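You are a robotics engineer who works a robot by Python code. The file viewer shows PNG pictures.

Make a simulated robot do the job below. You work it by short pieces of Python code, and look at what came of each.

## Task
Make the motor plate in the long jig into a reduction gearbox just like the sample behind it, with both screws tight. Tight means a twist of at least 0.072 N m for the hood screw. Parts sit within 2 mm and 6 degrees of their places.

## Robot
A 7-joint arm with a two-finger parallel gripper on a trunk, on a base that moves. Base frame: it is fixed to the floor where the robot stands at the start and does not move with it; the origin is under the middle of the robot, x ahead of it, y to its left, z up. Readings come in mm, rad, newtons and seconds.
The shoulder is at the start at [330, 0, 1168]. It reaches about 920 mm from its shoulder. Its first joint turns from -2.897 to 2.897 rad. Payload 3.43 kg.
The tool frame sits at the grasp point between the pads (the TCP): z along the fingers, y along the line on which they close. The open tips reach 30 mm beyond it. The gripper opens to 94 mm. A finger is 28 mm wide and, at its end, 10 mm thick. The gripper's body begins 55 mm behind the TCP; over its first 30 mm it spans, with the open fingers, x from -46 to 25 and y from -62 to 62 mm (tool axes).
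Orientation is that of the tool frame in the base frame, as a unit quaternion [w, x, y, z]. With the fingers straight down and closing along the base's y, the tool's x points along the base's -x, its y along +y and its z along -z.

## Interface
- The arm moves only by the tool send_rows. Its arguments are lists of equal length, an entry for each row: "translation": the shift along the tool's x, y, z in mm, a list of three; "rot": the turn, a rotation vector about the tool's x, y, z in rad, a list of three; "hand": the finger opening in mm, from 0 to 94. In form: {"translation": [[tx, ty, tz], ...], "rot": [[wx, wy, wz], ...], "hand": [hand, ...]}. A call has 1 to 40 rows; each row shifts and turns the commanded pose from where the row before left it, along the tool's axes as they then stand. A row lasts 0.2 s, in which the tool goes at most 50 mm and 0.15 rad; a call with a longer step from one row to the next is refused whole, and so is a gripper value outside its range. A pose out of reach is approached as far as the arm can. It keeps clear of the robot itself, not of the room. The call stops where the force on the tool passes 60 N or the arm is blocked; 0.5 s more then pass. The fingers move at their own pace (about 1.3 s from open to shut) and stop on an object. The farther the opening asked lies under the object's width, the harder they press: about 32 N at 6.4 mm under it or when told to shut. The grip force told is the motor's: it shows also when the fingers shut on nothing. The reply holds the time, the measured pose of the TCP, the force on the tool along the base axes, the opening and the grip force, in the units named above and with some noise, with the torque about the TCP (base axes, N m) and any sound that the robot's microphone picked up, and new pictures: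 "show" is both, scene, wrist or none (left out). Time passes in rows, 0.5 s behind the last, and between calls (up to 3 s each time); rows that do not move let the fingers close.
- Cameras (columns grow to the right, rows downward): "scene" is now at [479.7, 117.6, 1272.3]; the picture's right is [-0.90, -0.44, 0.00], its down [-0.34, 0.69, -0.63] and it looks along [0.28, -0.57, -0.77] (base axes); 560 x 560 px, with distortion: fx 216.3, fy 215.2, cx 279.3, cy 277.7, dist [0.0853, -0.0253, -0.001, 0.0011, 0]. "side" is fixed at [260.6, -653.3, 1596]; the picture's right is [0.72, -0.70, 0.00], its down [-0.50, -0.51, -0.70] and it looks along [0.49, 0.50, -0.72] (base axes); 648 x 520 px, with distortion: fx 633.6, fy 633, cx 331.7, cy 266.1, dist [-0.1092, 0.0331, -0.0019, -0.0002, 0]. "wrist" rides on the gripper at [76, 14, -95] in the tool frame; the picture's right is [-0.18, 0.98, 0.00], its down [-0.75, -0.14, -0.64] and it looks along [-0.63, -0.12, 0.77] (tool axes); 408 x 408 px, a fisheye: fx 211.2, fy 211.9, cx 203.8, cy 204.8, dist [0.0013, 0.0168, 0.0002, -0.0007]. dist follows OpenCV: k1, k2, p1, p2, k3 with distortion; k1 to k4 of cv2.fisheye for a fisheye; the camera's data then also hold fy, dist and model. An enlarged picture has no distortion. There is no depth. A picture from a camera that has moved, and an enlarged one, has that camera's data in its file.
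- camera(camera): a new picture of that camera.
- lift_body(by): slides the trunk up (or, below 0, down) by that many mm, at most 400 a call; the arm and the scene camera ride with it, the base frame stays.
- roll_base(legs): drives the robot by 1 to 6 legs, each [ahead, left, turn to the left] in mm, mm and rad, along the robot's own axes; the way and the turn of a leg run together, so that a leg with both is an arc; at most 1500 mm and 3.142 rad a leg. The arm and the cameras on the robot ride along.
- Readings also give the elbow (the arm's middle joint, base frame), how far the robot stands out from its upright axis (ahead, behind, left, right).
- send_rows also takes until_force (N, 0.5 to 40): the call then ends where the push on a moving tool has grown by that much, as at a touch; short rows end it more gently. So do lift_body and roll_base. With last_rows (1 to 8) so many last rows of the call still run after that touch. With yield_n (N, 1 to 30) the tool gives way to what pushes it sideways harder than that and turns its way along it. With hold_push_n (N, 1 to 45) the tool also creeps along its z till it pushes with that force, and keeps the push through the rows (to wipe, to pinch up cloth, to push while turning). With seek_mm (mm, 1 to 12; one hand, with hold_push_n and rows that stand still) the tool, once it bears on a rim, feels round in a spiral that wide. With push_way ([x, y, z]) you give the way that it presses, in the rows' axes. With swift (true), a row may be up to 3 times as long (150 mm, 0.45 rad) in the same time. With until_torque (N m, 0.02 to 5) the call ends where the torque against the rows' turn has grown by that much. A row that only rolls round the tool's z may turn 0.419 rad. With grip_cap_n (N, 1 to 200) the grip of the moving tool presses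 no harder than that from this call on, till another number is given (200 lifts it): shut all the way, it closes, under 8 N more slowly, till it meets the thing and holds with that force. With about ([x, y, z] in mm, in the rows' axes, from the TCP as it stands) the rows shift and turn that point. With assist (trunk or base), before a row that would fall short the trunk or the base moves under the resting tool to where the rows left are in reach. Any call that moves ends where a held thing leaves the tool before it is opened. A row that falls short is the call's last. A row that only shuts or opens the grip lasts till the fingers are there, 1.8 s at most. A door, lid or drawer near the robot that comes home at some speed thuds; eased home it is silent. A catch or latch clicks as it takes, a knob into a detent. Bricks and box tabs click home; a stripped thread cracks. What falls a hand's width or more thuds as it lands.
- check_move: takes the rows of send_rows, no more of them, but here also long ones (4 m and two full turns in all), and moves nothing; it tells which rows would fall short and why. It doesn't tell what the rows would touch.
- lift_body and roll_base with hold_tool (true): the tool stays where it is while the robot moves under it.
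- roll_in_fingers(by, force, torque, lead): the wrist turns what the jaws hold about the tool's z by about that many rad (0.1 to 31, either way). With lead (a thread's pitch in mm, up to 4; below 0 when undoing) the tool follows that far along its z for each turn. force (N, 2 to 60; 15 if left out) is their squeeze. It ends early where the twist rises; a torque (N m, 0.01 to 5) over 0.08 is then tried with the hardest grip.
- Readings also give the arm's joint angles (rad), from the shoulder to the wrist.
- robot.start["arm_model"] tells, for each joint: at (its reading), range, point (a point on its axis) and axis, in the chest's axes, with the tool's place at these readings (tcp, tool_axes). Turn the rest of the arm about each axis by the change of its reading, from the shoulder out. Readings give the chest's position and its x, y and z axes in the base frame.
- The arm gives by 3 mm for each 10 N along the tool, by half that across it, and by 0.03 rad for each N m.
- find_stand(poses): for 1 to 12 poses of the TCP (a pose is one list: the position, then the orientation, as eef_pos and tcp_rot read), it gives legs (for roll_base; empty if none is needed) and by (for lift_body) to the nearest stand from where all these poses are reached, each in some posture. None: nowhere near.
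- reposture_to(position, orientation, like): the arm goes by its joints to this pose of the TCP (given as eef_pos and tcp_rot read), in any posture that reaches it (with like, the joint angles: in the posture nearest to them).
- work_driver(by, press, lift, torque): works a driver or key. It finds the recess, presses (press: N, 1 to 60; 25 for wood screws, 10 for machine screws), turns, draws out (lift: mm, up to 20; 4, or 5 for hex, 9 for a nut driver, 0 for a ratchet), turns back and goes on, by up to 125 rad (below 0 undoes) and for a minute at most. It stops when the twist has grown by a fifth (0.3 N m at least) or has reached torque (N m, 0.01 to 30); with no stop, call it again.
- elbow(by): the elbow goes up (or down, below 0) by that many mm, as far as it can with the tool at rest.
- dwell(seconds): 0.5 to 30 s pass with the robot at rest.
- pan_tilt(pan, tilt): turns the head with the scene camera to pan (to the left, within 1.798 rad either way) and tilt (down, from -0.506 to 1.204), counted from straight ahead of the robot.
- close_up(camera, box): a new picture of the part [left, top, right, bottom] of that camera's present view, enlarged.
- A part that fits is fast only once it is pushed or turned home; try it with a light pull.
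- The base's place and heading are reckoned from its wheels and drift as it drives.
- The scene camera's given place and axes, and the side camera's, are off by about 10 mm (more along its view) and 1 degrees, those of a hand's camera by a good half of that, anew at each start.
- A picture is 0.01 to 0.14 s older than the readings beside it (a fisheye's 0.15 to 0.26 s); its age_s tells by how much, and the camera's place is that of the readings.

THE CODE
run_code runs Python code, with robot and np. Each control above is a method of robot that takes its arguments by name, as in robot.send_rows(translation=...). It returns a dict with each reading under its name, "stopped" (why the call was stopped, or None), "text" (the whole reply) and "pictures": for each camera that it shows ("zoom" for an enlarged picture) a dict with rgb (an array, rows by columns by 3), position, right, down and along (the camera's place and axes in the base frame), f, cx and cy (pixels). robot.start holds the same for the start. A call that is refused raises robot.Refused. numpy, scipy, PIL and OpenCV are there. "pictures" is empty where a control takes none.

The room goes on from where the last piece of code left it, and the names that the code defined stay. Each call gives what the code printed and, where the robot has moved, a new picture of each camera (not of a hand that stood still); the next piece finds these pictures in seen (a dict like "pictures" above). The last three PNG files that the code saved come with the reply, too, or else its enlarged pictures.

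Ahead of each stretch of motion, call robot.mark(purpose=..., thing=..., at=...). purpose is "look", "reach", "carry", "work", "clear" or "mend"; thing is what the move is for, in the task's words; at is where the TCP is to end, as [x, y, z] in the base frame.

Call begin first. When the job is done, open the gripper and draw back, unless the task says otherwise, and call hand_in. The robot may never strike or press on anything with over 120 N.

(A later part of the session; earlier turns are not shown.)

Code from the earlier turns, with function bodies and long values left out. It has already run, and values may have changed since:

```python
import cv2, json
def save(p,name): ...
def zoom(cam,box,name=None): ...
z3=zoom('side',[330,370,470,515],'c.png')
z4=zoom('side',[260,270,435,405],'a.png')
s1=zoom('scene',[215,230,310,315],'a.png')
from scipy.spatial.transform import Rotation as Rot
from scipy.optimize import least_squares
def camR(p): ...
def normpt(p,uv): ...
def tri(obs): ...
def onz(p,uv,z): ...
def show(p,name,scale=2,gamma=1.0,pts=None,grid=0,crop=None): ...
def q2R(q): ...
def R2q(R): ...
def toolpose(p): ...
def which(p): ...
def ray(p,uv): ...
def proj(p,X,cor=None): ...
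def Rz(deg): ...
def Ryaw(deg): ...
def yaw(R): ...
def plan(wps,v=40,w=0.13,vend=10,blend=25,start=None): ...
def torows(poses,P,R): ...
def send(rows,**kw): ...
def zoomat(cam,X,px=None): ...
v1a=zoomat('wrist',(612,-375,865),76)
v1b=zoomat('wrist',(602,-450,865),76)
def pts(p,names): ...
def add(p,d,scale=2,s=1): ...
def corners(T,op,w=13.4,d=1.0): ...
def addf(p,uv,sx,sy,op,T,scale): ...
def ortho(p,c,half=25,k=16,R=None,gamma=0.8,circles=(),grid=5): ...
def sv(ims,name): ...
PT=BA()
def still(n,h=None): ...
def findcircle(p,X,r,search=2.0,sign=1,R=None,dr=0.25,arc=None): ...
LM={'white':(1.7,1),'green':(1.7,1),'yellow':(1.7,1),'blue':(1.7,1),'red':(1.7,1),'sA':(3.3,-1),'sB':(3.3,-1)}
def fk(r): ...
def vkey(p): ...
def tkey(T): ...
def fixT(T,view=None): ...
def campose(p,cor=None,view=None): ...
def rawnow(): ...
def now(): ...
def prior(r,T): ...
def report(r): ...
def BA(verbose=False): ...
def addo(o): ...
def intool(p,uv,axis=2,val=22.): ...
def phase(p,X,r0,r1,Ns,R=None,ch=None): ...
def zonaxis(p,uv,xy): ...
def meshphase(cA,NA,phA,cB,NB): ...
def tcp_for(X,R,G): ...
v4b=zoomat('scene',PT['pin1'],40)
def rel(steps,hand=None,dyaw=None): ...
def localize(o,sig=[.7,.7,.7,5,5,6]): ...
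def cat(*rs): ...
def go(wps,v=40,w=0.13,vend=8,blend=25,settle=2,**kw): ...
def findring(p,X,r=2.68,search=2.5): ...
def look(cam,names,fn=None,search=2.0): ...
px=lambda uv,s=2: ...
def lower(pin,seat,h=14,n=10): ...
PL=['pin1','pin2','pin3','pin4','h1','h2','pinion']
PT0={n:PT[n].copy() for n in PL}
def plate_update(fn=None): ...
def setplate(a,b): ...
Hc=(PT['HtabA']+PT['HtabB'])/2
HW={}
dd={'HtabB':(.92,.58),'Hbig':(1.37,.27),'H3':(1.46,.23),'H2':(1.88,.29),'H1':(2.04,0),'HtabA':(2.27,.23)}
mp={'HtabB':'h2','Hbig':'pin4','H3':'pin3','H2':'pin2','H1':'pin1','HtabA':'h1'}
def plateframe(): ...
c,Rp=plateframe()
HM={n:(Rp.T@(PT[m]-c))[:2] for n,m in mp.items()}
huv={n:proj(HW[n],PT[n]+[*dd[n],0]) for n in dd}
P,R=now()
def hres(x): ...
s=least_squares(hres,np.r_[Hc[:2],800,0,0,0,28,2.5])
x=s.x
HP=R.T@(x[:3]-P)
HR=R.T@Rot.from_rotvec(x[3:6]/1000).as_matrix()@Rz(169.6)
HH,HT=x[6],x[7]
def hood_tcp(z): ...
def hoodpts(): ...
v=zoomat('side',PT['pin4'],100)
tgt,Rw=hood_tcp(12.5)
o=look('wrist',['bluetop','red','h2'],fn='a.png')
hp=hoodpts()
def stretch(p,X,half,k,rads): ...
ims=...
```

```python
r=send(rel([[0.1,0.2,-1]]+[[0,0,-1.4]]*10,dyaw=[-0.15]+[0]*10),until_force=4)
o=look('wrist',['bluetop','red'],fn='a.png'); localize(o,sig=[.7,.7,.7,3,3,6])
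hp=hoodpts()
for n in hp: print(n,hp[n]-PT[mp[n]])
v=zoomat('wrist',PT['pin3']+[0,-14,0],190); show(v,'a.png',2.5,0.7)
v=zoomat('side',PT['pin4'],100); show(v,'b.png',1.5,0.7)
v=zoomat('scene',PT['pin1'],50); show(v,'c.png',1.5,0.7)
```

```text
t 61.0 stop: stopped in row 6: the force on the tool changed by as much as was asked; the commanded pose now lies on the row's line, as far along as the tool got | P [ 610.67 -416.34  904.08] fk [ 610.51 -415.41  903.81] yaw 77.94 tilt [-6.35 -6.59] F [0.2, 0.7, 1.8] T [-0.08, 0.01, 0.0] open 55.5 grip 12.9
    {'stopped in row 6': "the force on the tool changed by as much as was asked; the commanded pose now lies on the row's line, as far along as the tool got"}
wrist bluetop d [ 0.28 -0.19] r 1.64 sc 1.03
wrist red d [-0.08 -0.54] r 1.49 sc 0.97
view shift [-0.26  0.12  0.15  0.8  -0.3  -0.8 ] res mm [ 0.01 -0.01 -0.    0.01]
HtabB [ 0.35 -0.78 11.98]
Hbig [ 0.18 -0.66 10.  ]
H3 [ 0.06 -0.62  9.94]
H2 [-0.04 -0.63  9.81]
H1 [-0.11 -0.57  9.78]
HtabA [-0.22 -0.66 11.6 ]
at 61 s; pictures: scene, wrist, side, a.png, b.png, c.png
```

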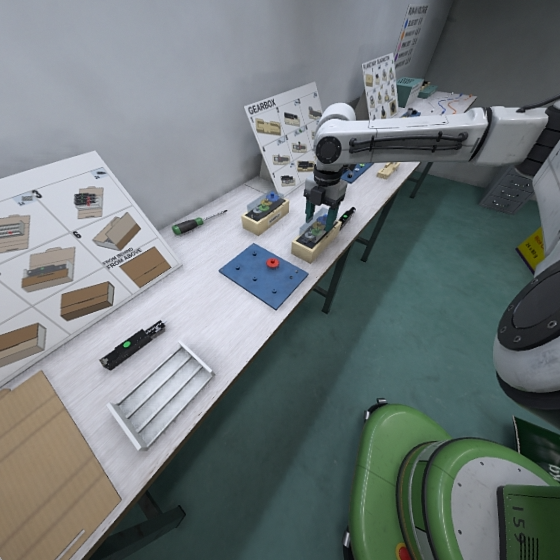

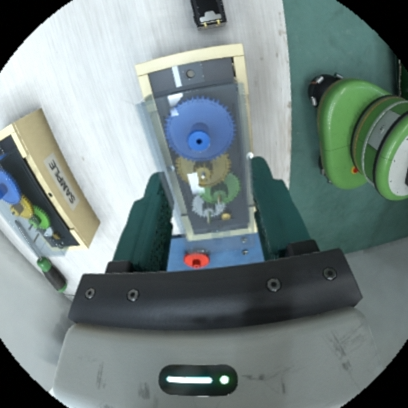

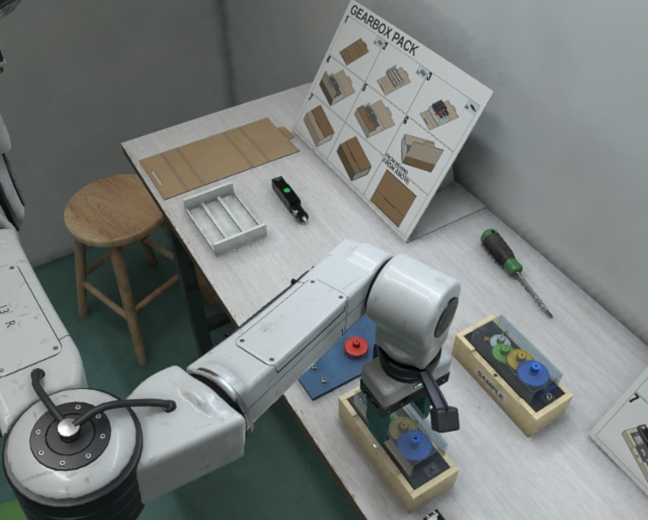

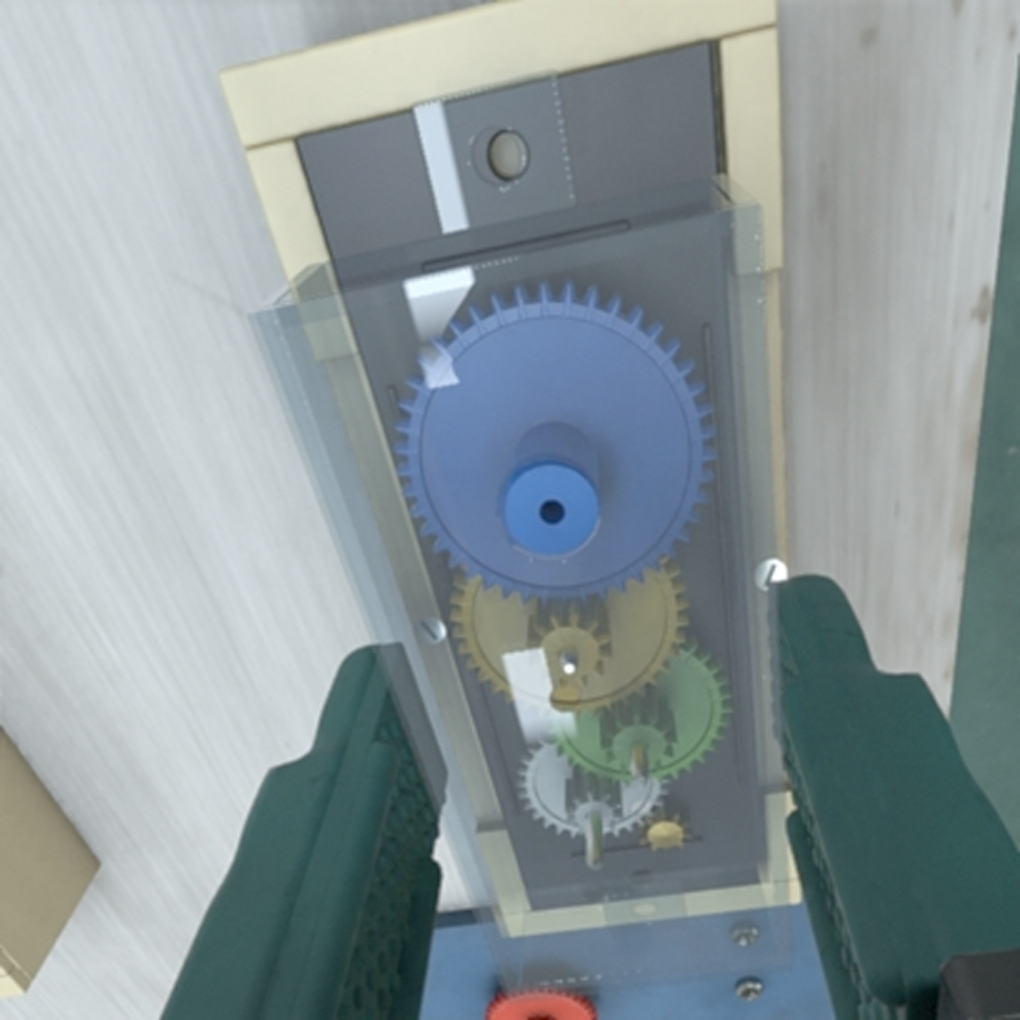

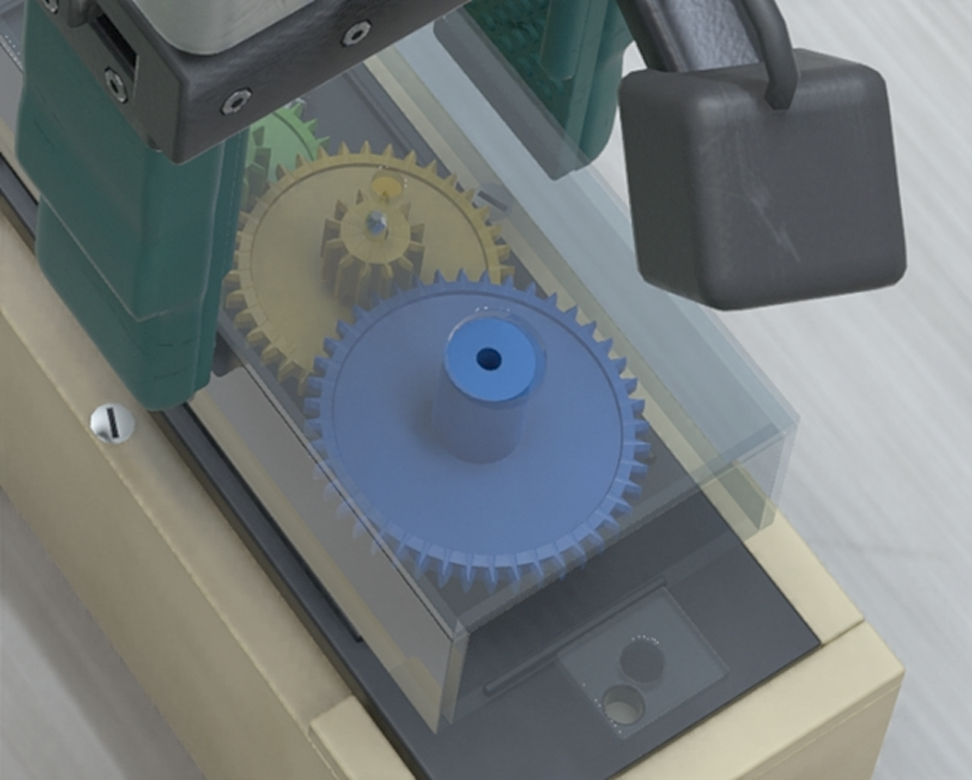

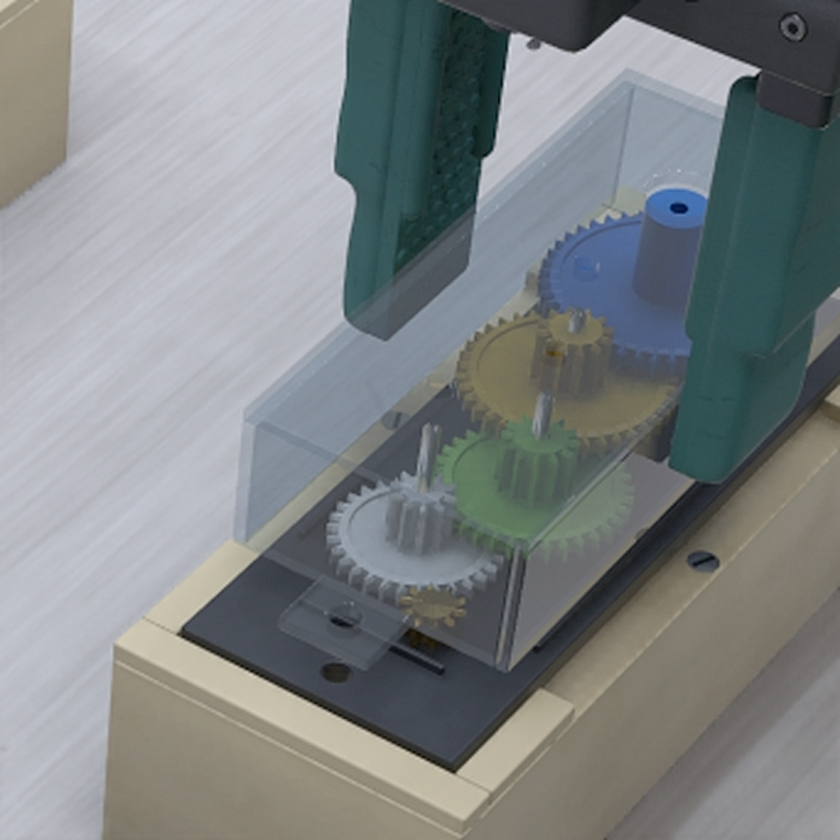

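```python
r=send(rel([[-0.1,0.35,0.8],[-0.1,0.4,0],[0,0,-0.5]]+[[0,0,-1.1]]*10,dyaw=[-0.1,-0.1]+[0]*11),until_force=4)
o=look('wrist',['bluetop','red'],fn='a.png'); localize(o,sig=[.7,.7,.7,3,3,6])
hp=hoodpts()
for n in hp: print(n,hp[n]-PT[mp[n]])
v=zoomat('wrist',PT['pin3']+[0,-14,0],190); show(v,'a.png',2.5,0.7)
v=zoomat('side',PT['pin4'],100); show(v,'b.png',1.5,0.7)
v=zoomat('scene',PT['pin1'],50); show(v,'c.png',1.5,0.7)
```

```text
t 63.9 stop: None | P [ 610.72 -414.29  895.55] fk [ 610.39 -414.05  894.36] yaw 77.53 tilt [-4.3  -1.84] F [-0.9, -1.3, 2.5] T [0.13, -0.02, 0.03] open 55.5 grip 12.4
wrist bluetop d [0.53 0.74] r 1.65 sc 1.04
wrist red d [-0.04 -1.72] r 1.66 sc 0.20
view shift [-0.64 -0.78  0.39  5.41 -1.68  2.36] res mm [ 0.   -0.07  0.01  0.05]
HtabB [-0.11  0.81  2.99]
Hbig [-0.23  0.67  1.35]
H3 [-0.24  0.67  1.57]
H2 [-0.24  0.67  1.66]
H1 [-0.24  0.67  1.84]
HtabA [-0.13  0.82  3.98]
at 64 s; pictures: scene, wrist, side, a.png, b.png, c.png
```

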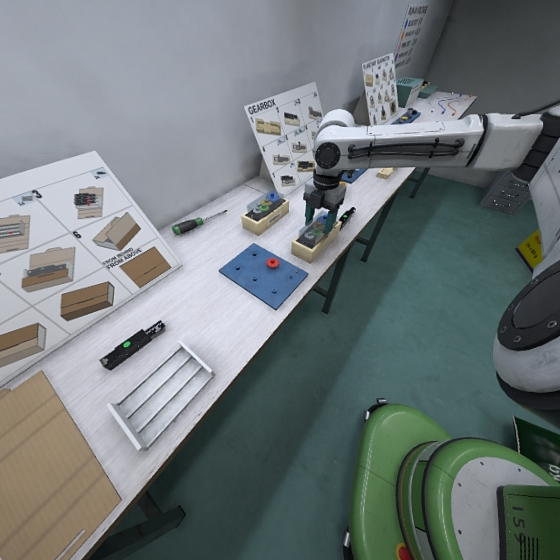

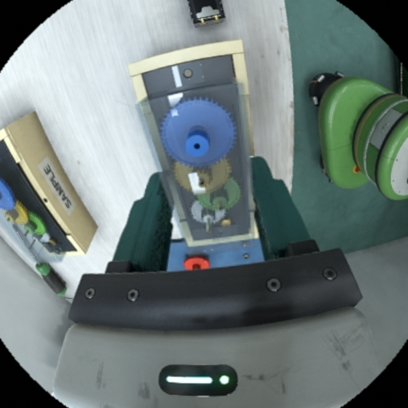

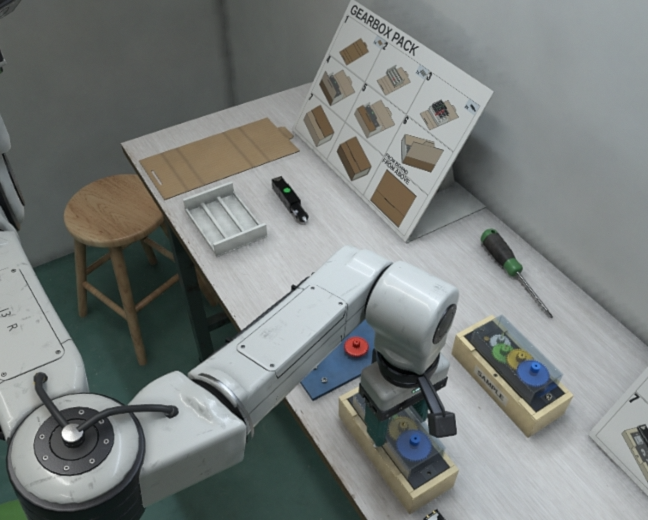

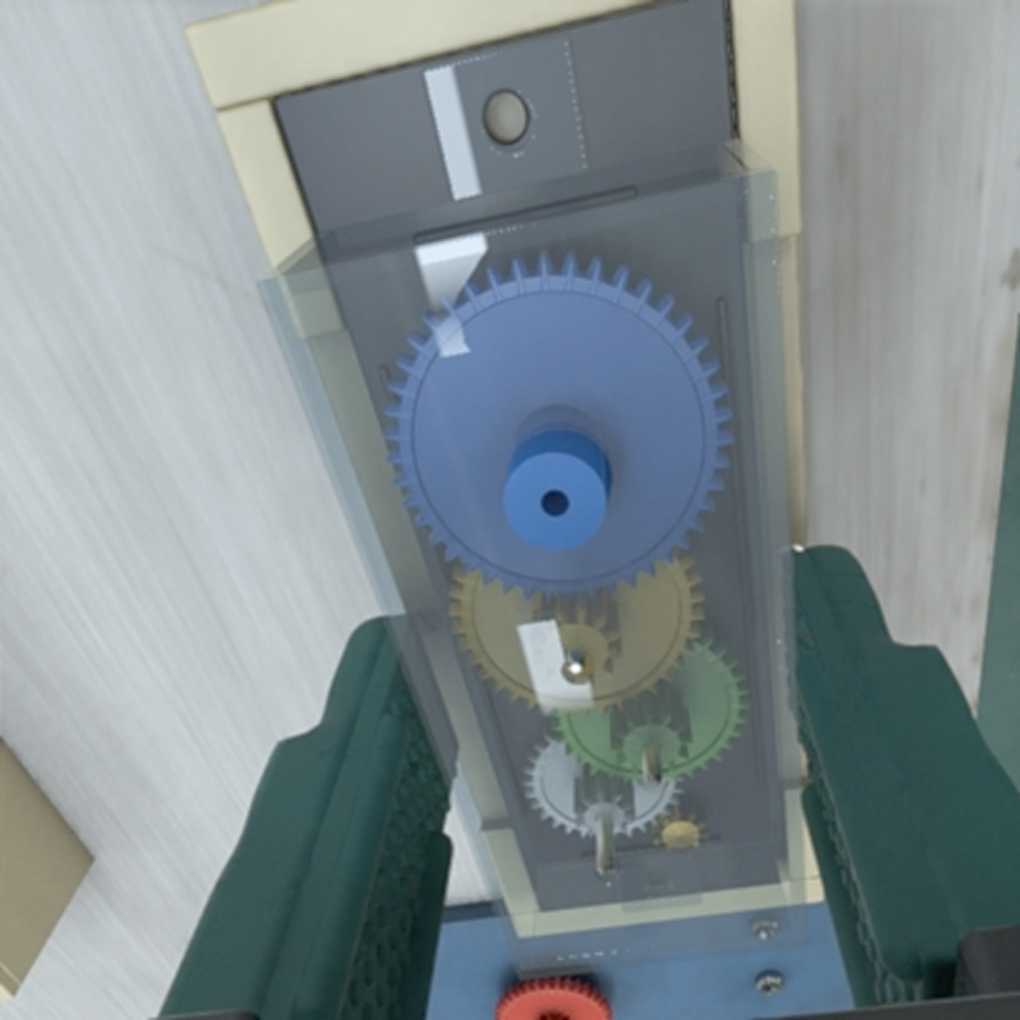

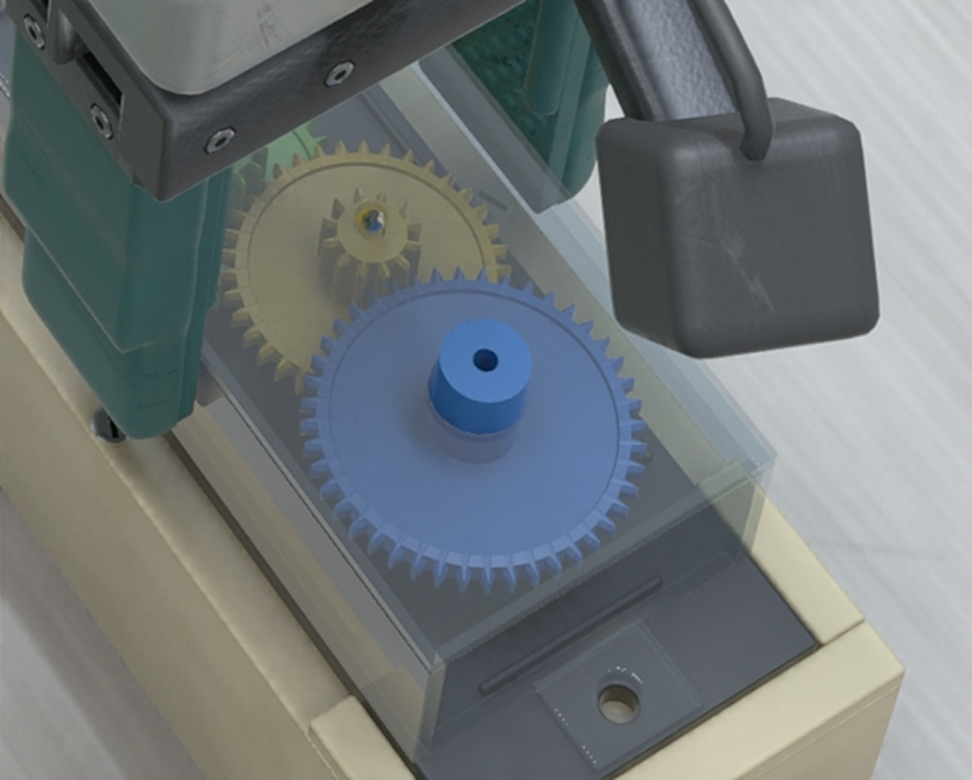

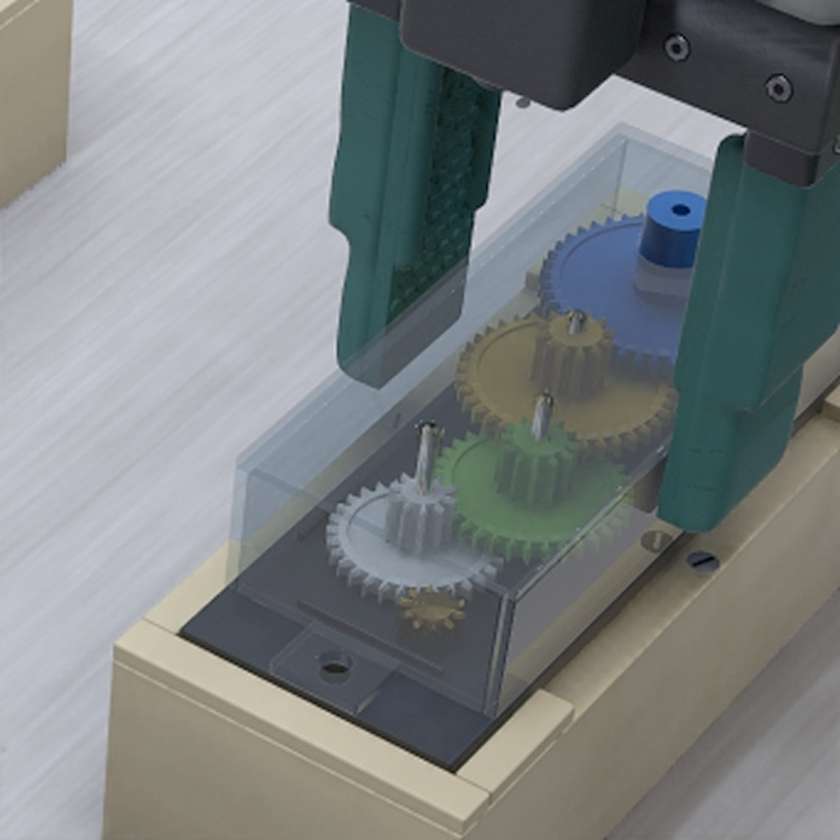

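```python
robot.mark(purpose='work',thing='hood',at=hood_tcp(0)[0].round(1).tolist())
r=send(cat(rel([[0,-0.3,-0.6],[0,-0.1,-0.6],[0,0,-0.6]]),still(3)))
def tabs(fn='b.png'):
    ims=[]
    for cam,n in [('scene','h1'),('side','h2'),('wrist','h2')]:
        p=zoomat(cam,PT[n],45); ims+=[stretch(p,PT[n]+[0,0,HT],10,22,[2.9])]
    sv(ims,fn)
tabs()
v=zoomat('scene',PT['pin1'],50); show(v,'c.png',1.5,0.7)
```

```text
t 65.2 stop: None | P [ 610.56 -414.31  895.58] fk [ 610.31 -413.98  894.43] yaw 77.48 tilt [-4.48 -2.55] F [0.0, 1.2, 6.2] T [0.13, -0.02, -0.01] open 55.5 grip 12.2
    {'mean force': [-0.64, 0.89, 5.92]}
at 65 s; pictures: scene, wrist, side, b.png, c.png
```

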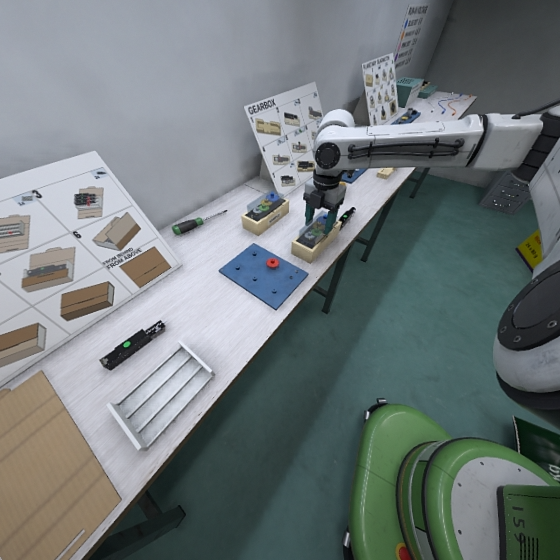

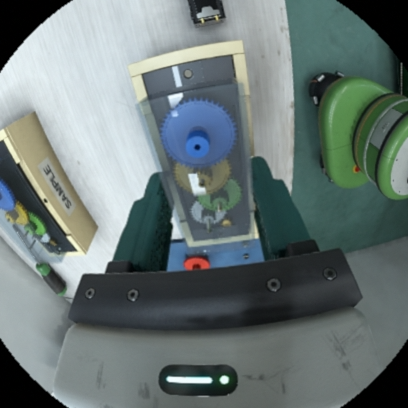

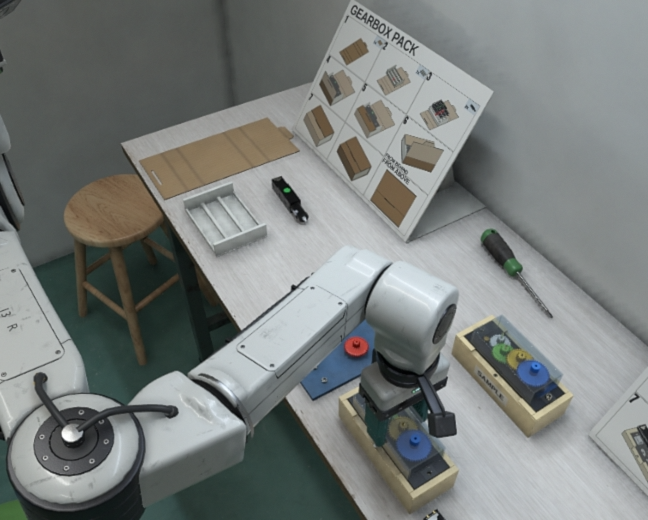

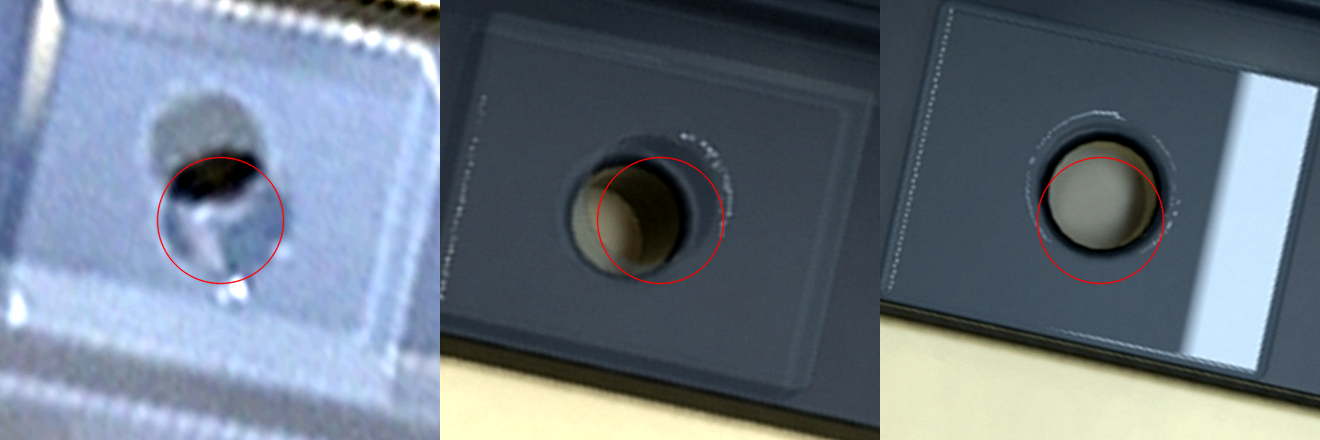

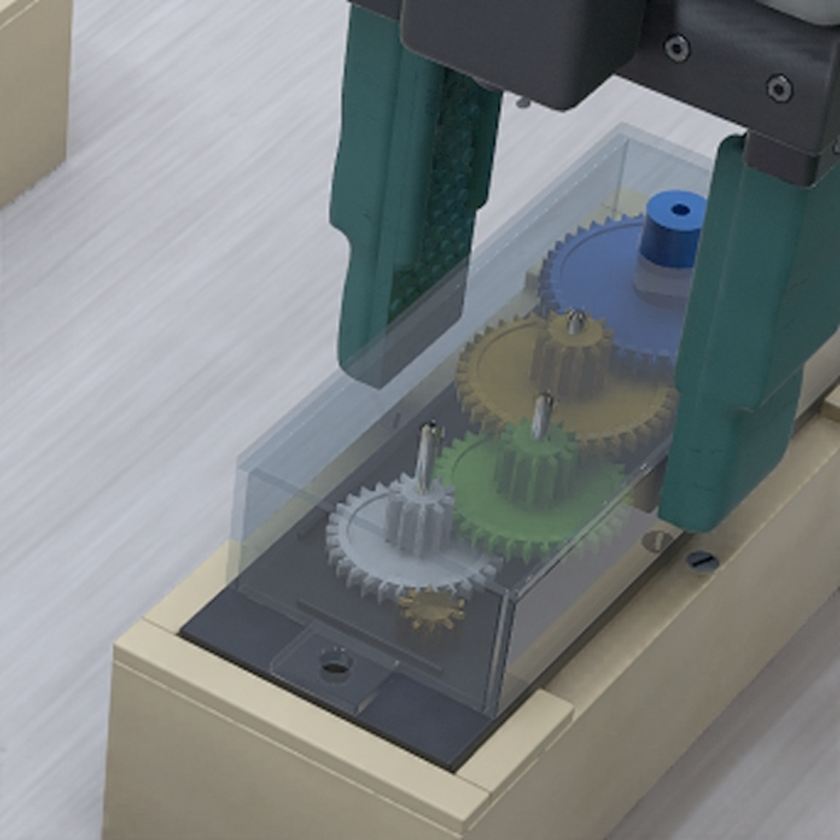

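```python
off=np.array([823.6,-426.0,0])-np.r_[PT0['pin1'][:2],0]
a1=zoomat('scene',PT['h1']+[0,0,2],24); a2=zoomat('scene',PT['h1']+off+[0,0,2],20)
b1=zoomat('scene',PT['pin2']+[5,0,0],20); b2=zoomat('scene',PT['pin2']+off+[5,0,0],17)
g=lambda p:((p['rgb']/255.)**0.7*255).astype(np.uint8)
sv(np.vstack([np.hstack([g(a1),g(a2)]),np.hstack([g(b1),g(b2)])]),'a.png')
print('rim',tri([(v1b,px((1,15))),(z3,(357,439))]),tri([(v1b,px((140,623))),(z3,(528,356))]),tri([(v1a,px((741,791))),(v4b,px((50,938)))]))
print('plate corner',tri([(v1a,px((683,727))),(v4b,px((160,915)))]),tri([(v1b,px((197,582))),(v4b,px((912,230)))]))
v=zoomat('wrist',PT['h1'],68); show(v,'b.png',2.5,0.8)
```

```text
rim (array([ 555.2 , -487.04,  858.31]), array([0.14, 0.14])) (array([ 625.89, -507.55,  850.51]), array([0.17, 0.17])) (array([ 662.51, -339.52,  850.13]), array([0.1, 0.1]))
plate corner (array([ 653.  , -346.78,  851.06]), array([0.05, 0.05])) (array([ 620.34, -497.13,  851.11]), array([0.08, 0.08]))
at 65 s; pictures: a.png, b.png
```

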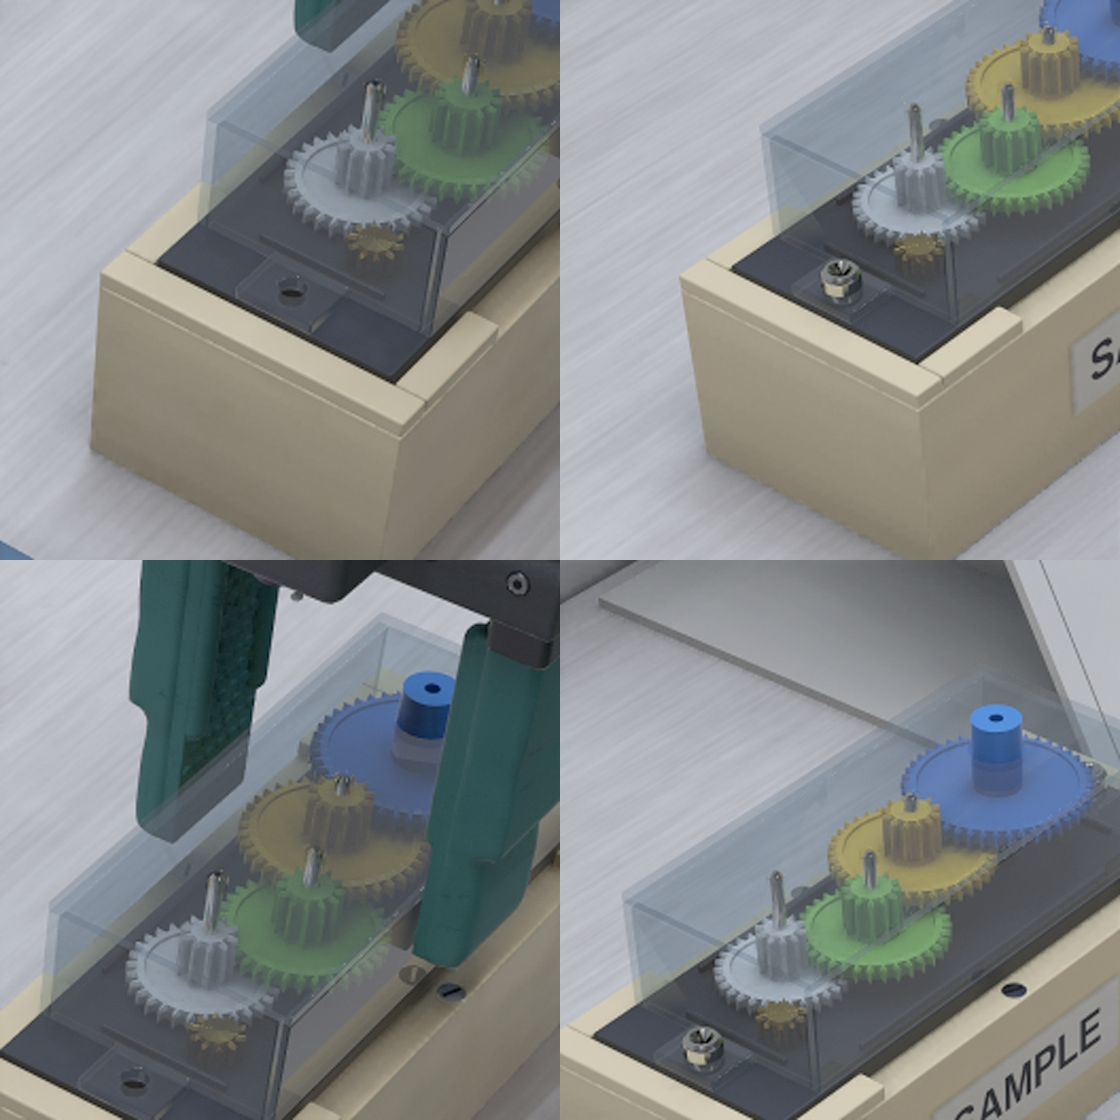

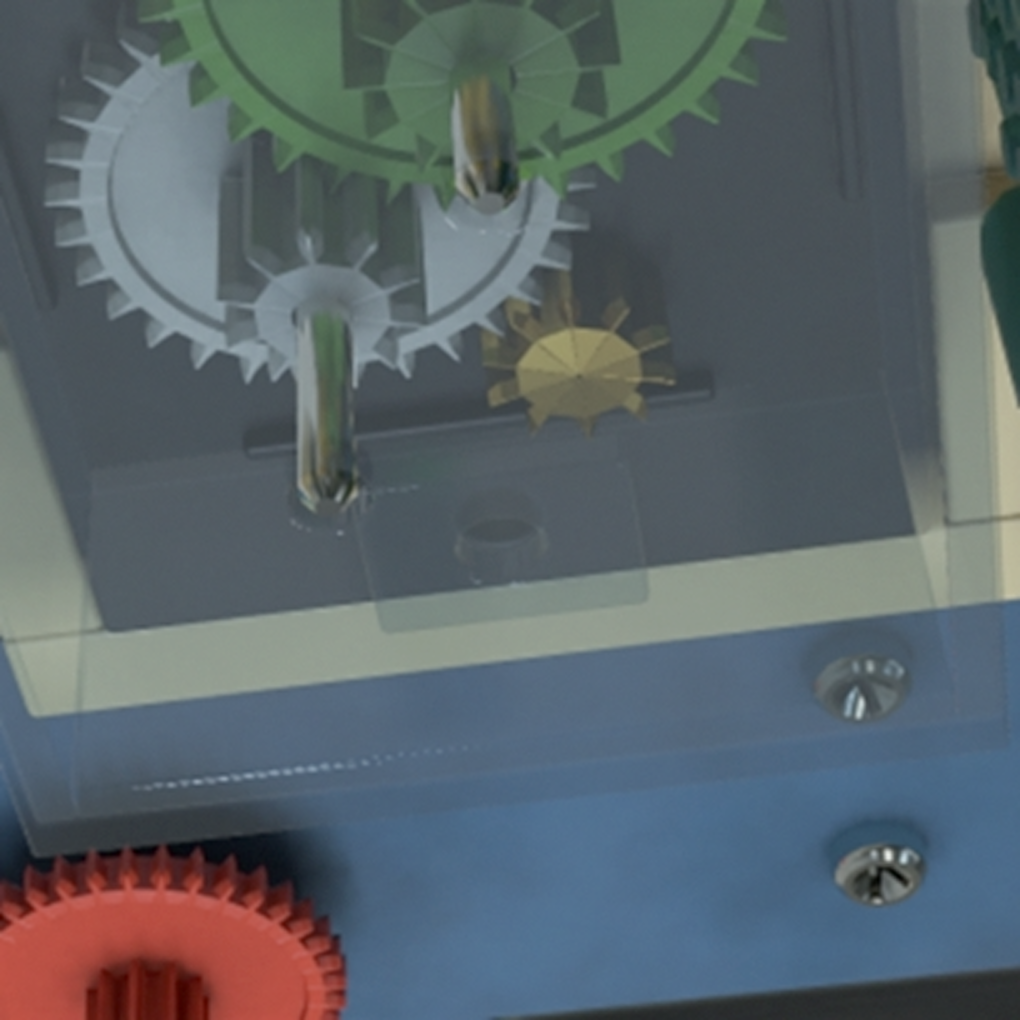

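```python
print('tray',tri([(z4,(423,40)),(s1,(20,269))]),tri([(z4,(19,227)),(s1,(360,500))]),tri([(z4,(195,485)),(s1,(553,288))]))
P,R=now()
robot.mark(purpose='clear',thing='hood',at=(P+[0,0,30]).round(1).tolist())
r=send(cat(rel([[0,0,1.2]],hand=68),still(1,68)))
Rg=Ryaw(77.8); tg=tcp_for(PT['sB'],Rg,np.array([-9,0,30+3.]))
robot.mark(purpose='reach',thing='first hood screw',at=(tg-[0,0,6]).round(1).tolist())
P,R=now()
r=go([(P+[0,0,38],None,68),((612,-330,930),Rg,22),(tg+[0,0,70],Rg,22),(tg,Rg,22)],v=32,vend=6,blend=16,settle=3)
LM['sA']=LM['sB']=(2.85,1)
def screwview(cam,X,fn=None,rads=(2.85,3.65),half=8,k=25):
    p=zoomat(cam,X,{'wrist':50,'scene':30,'side':50}[cam]); im=ortho(p,X,half,k,circles=rads,gamma=.7,grid=0); return p,im
o=look('wrist',['red'])
vs=[screwview(c,PT['sB']) for c in ('wrist','scene','side')]; sv([v[1] for v in vs],'a.png')
HT=3.0
ims=[]
for cam,n in [('side','h1'),('side','h2'),('wrist','h1')]:
    p=zoomat(cam,PT[n],60); ims+=[stretch(p,PT[n]+[0,0,HT],10,22,[2.9])]
sv(ims,'b.png')
```

```text
tray (array([ 818.73, -180.89,  807.36]), array([0.1, 0.1])) (array([ 614.25, -136.39,  807.23]), array([0.3, 0.3])) (array([ 582.47, -282.01,  807.02]), array([0.29, 0.29]))
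t 66.0 stop: None | P [ 609.46 -415.37  892.36] fk [ 609.46 -415.2   892.62] yaw 77.46 tilt [-6.05 -2.61] F [0.2, -0.7, 0.4] T [-0.02, 0.01, 0.01] open 67.8 grip 0.1
t 69.1 stop: None | P [ 615.25 -281.14  845.84] fk [ 616.84 -281.59  845.47] yaw 77.72 tilt [ 3.29 -1.34] F [0.4, -0.3, 0.0] T [0.01, 0.04, 0.0] open 22.5 grip 0.0
    {'mean force': [0.04, 0.06, -0.2]}
wrist red d [1.64 0.48] r 1.60 sc 1.12
at 69 s; pictures: scene, wrist, side, a.png, b.png
```

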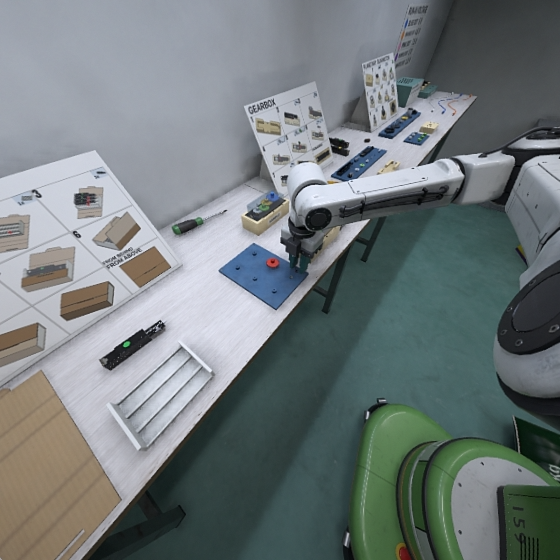

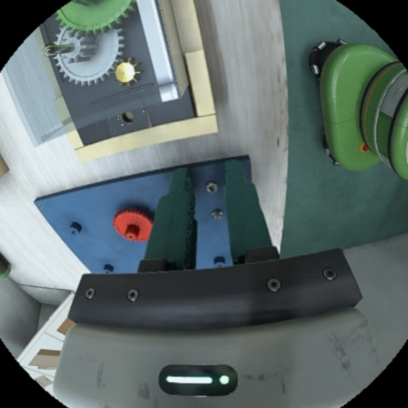

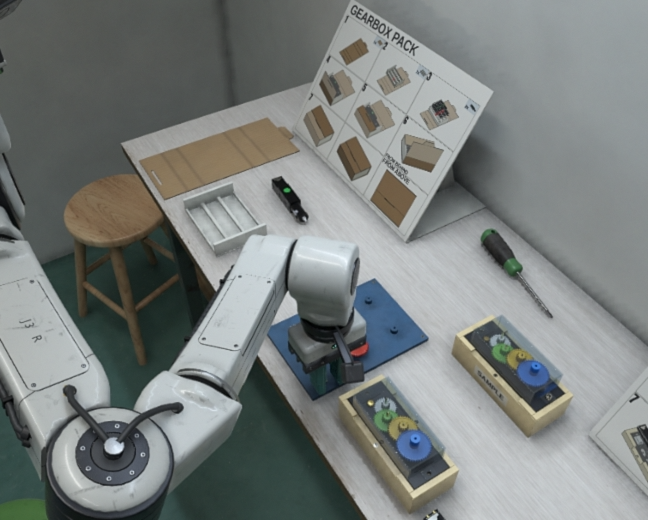

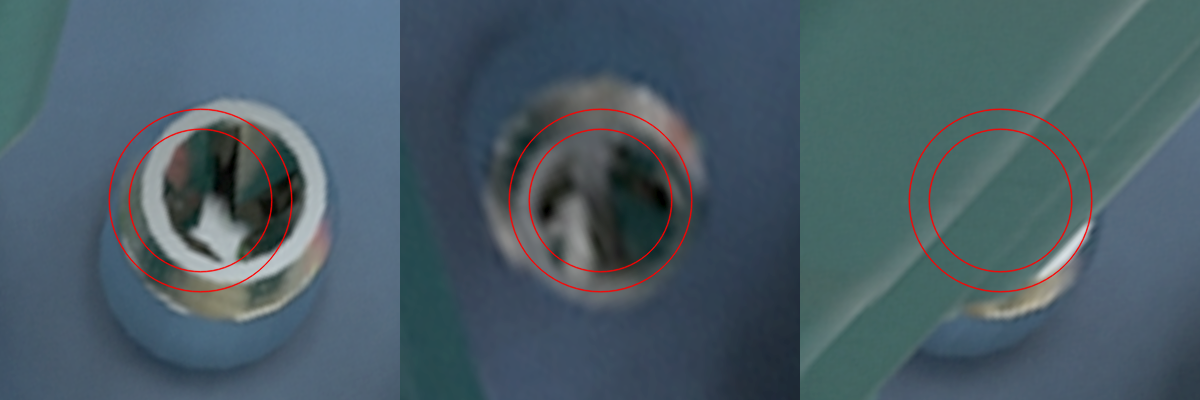

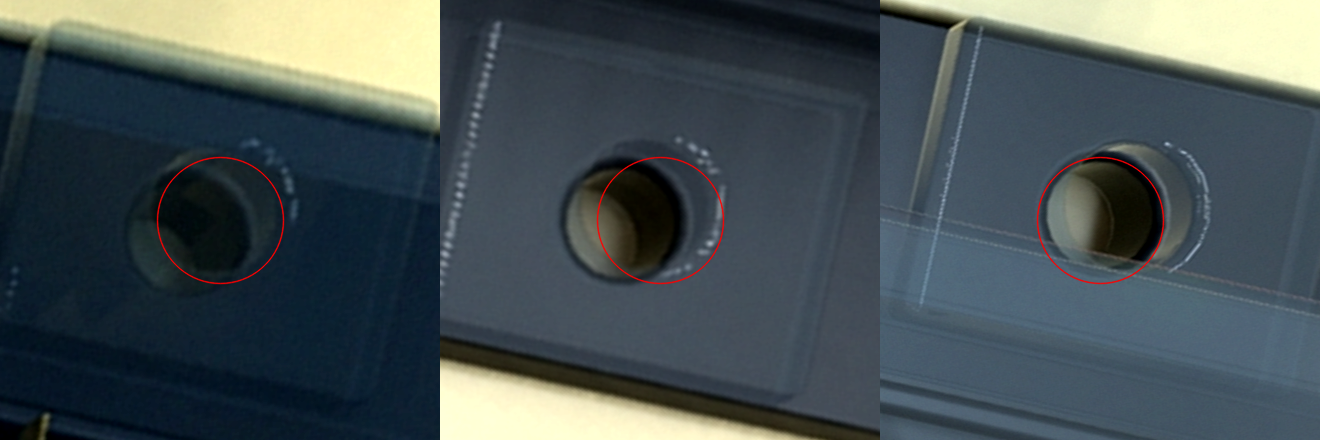

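```python
o.append(('sB',vs[0][0],proj(vs[0][0],PT['sB']+[1.32,0.4,0]))); localize(o,sig=[.7,.7,.7,3,3,6])
plate_update('b.png')
P,R=now(); print(R.T@(PT['sB']-P)); tg=tcp_for(PT['sB'],R,np.array([-9,0,30-4.4])); d=tg-P; print(d)
n=7; r=send(rel([[d[0],d[1],-2]]+[[0,0,(d[2]+2-1.5)/n]]*n+[[0,0,0.5]],hand=18),until_force=2,last_rows=1)
print(r['text'][:300])
o=look('wrist',['red']); p,im=screwview('wrist',PT['sB']); v=zoomat('scene',PT['sB'],30); sv([im,cv2.resize(v['rgb'],(400,400))],'a.png')
```

```text
view shift [-1.15 -0.1  -0.42 -0.14  0.75  0.55] res mm [ 0.01 -0.01  0.03 -0.02]
side h1 d [-0.3  0.5] r 2.68 sc 0.27
side h2 d [-0.4  0.7] r 2.68 sc 0.73
{'h1': array([ 0.5, -0.2,  0. ]), 'h2': array([ 0.2, -0.1, -0. ])}
[-9.22  0.85 33.73]
[-0.76  0.38 -8.13]
t 71.4 stop: None | P [ 613.15 -280.62  838.82] fk [ 615.98 -281.66  838.58] yaw 77.81 tilt [0.12 2.85] F [-0.2, 0.0, 1.3] T [0.02, 0.04, 0.01] open 18.2 grip 0.0
    {'a touch in row 8; it went on from row 9': ''}
time: 71.4
eef_pos: [613.4, -280.0, 837.5]
tcp_rot: [0.0, -0.628, 0.779, 0.002]
wrist_force: [-0.2, 0.0, 1.3]
ft_torque: [0.02, 0.04, 0.01]
opening: 18.2
finger_force: 0.0
joint angles: [1.789, 1.428, -1.89, 2.293, 1.251, -1.431, -0.806]
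elbow: [285.8, -363.5, 1103.2]
joints allow a turn about the t
wrist red d [-0.07  0.22] r 1.60 sc 1.13
at 71 s; pictures: scene, wrist, side, b.png, a.png
```

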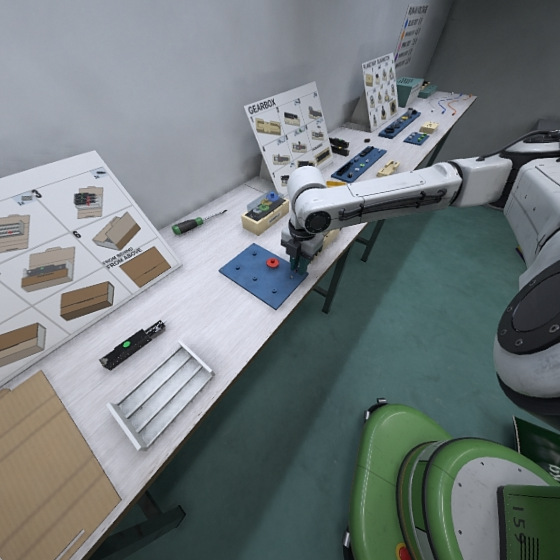

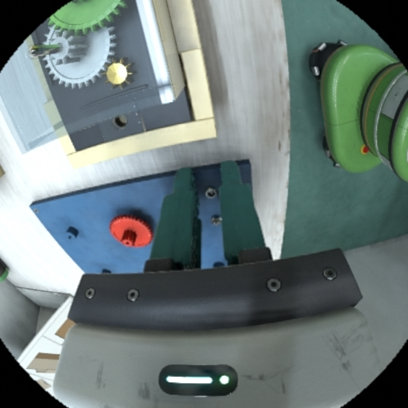

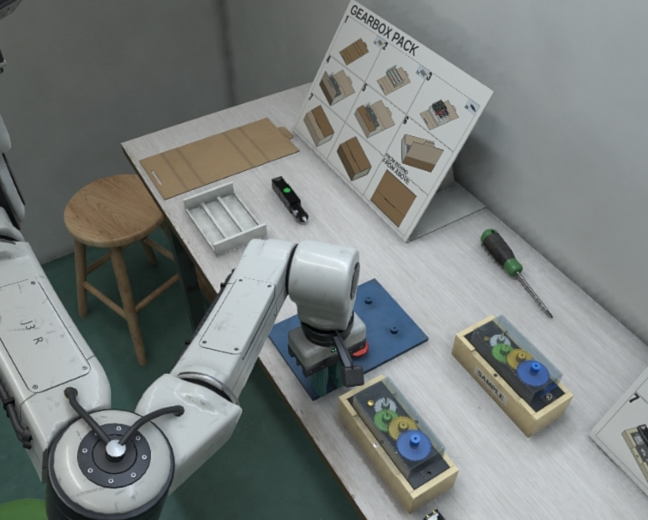

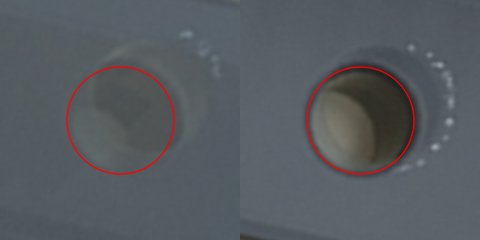

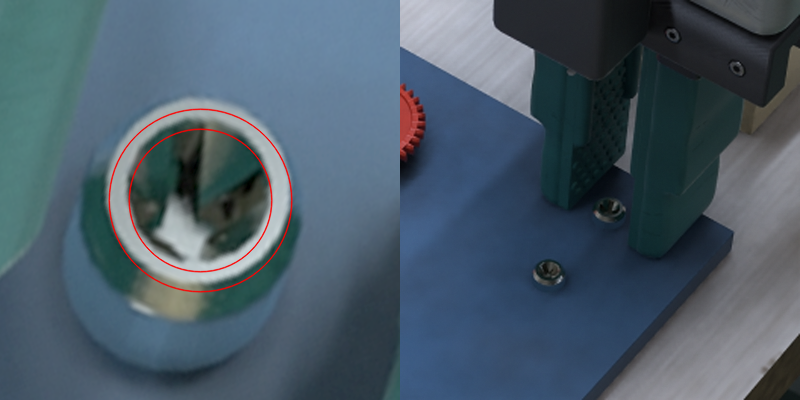

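```python
o.append(('sB',p,proj(p,PT['sB']+[-0.04,0.38,0]))); localize(o,sig=[.7,.7,.7,3,3,6])
P,R=now(); off=R.T@(PT['sB']-P); print(P,off)
r=send(dict(translation=[[off[0]+9,off[1],-0.5],[0,0,0],[0,0,0],[0,0,0]],rot=[[0,0,0]]*4,hand=[18,0,0,0]),grip_cap_n=20)
o=look('wrist',['red']); p,im=screwview('wrist',PT['sB']); v=zoomat('scene',PT['sB'],24); sv([im,cv2.resize(g(v),(400,400))],'a.png')
v=zoomat('wrist',PT['sB'],90); show(v,'b.png',2,0.6)
```

```text
view shift [ 0.05 -0.32 -0.02 -0.19 -0.49  1.01] res mm [-0.    0.02 -0.   -0.03]
[ 613.21 -280.94  838.8 ] [-9.01 -0.2  27.14]
t 72.9 stop: None | P [ 613.77 -281.06  839.93] fk [ 616.01 -281.52  839.2 ] yaw 77.82 tilt [-1.44  2.93] F [0.3, -0.4, 2.3] T [0.02, 0.06, -0.01] open 7.6 grip 20.6
    {'mean force': [-0.22, 0.17, 0.95]}
wrist red d [0.51 0.16] r 1.61 sc 1.12
at 73 s; pictures: scene, wrist, side, a.png, b.png
```

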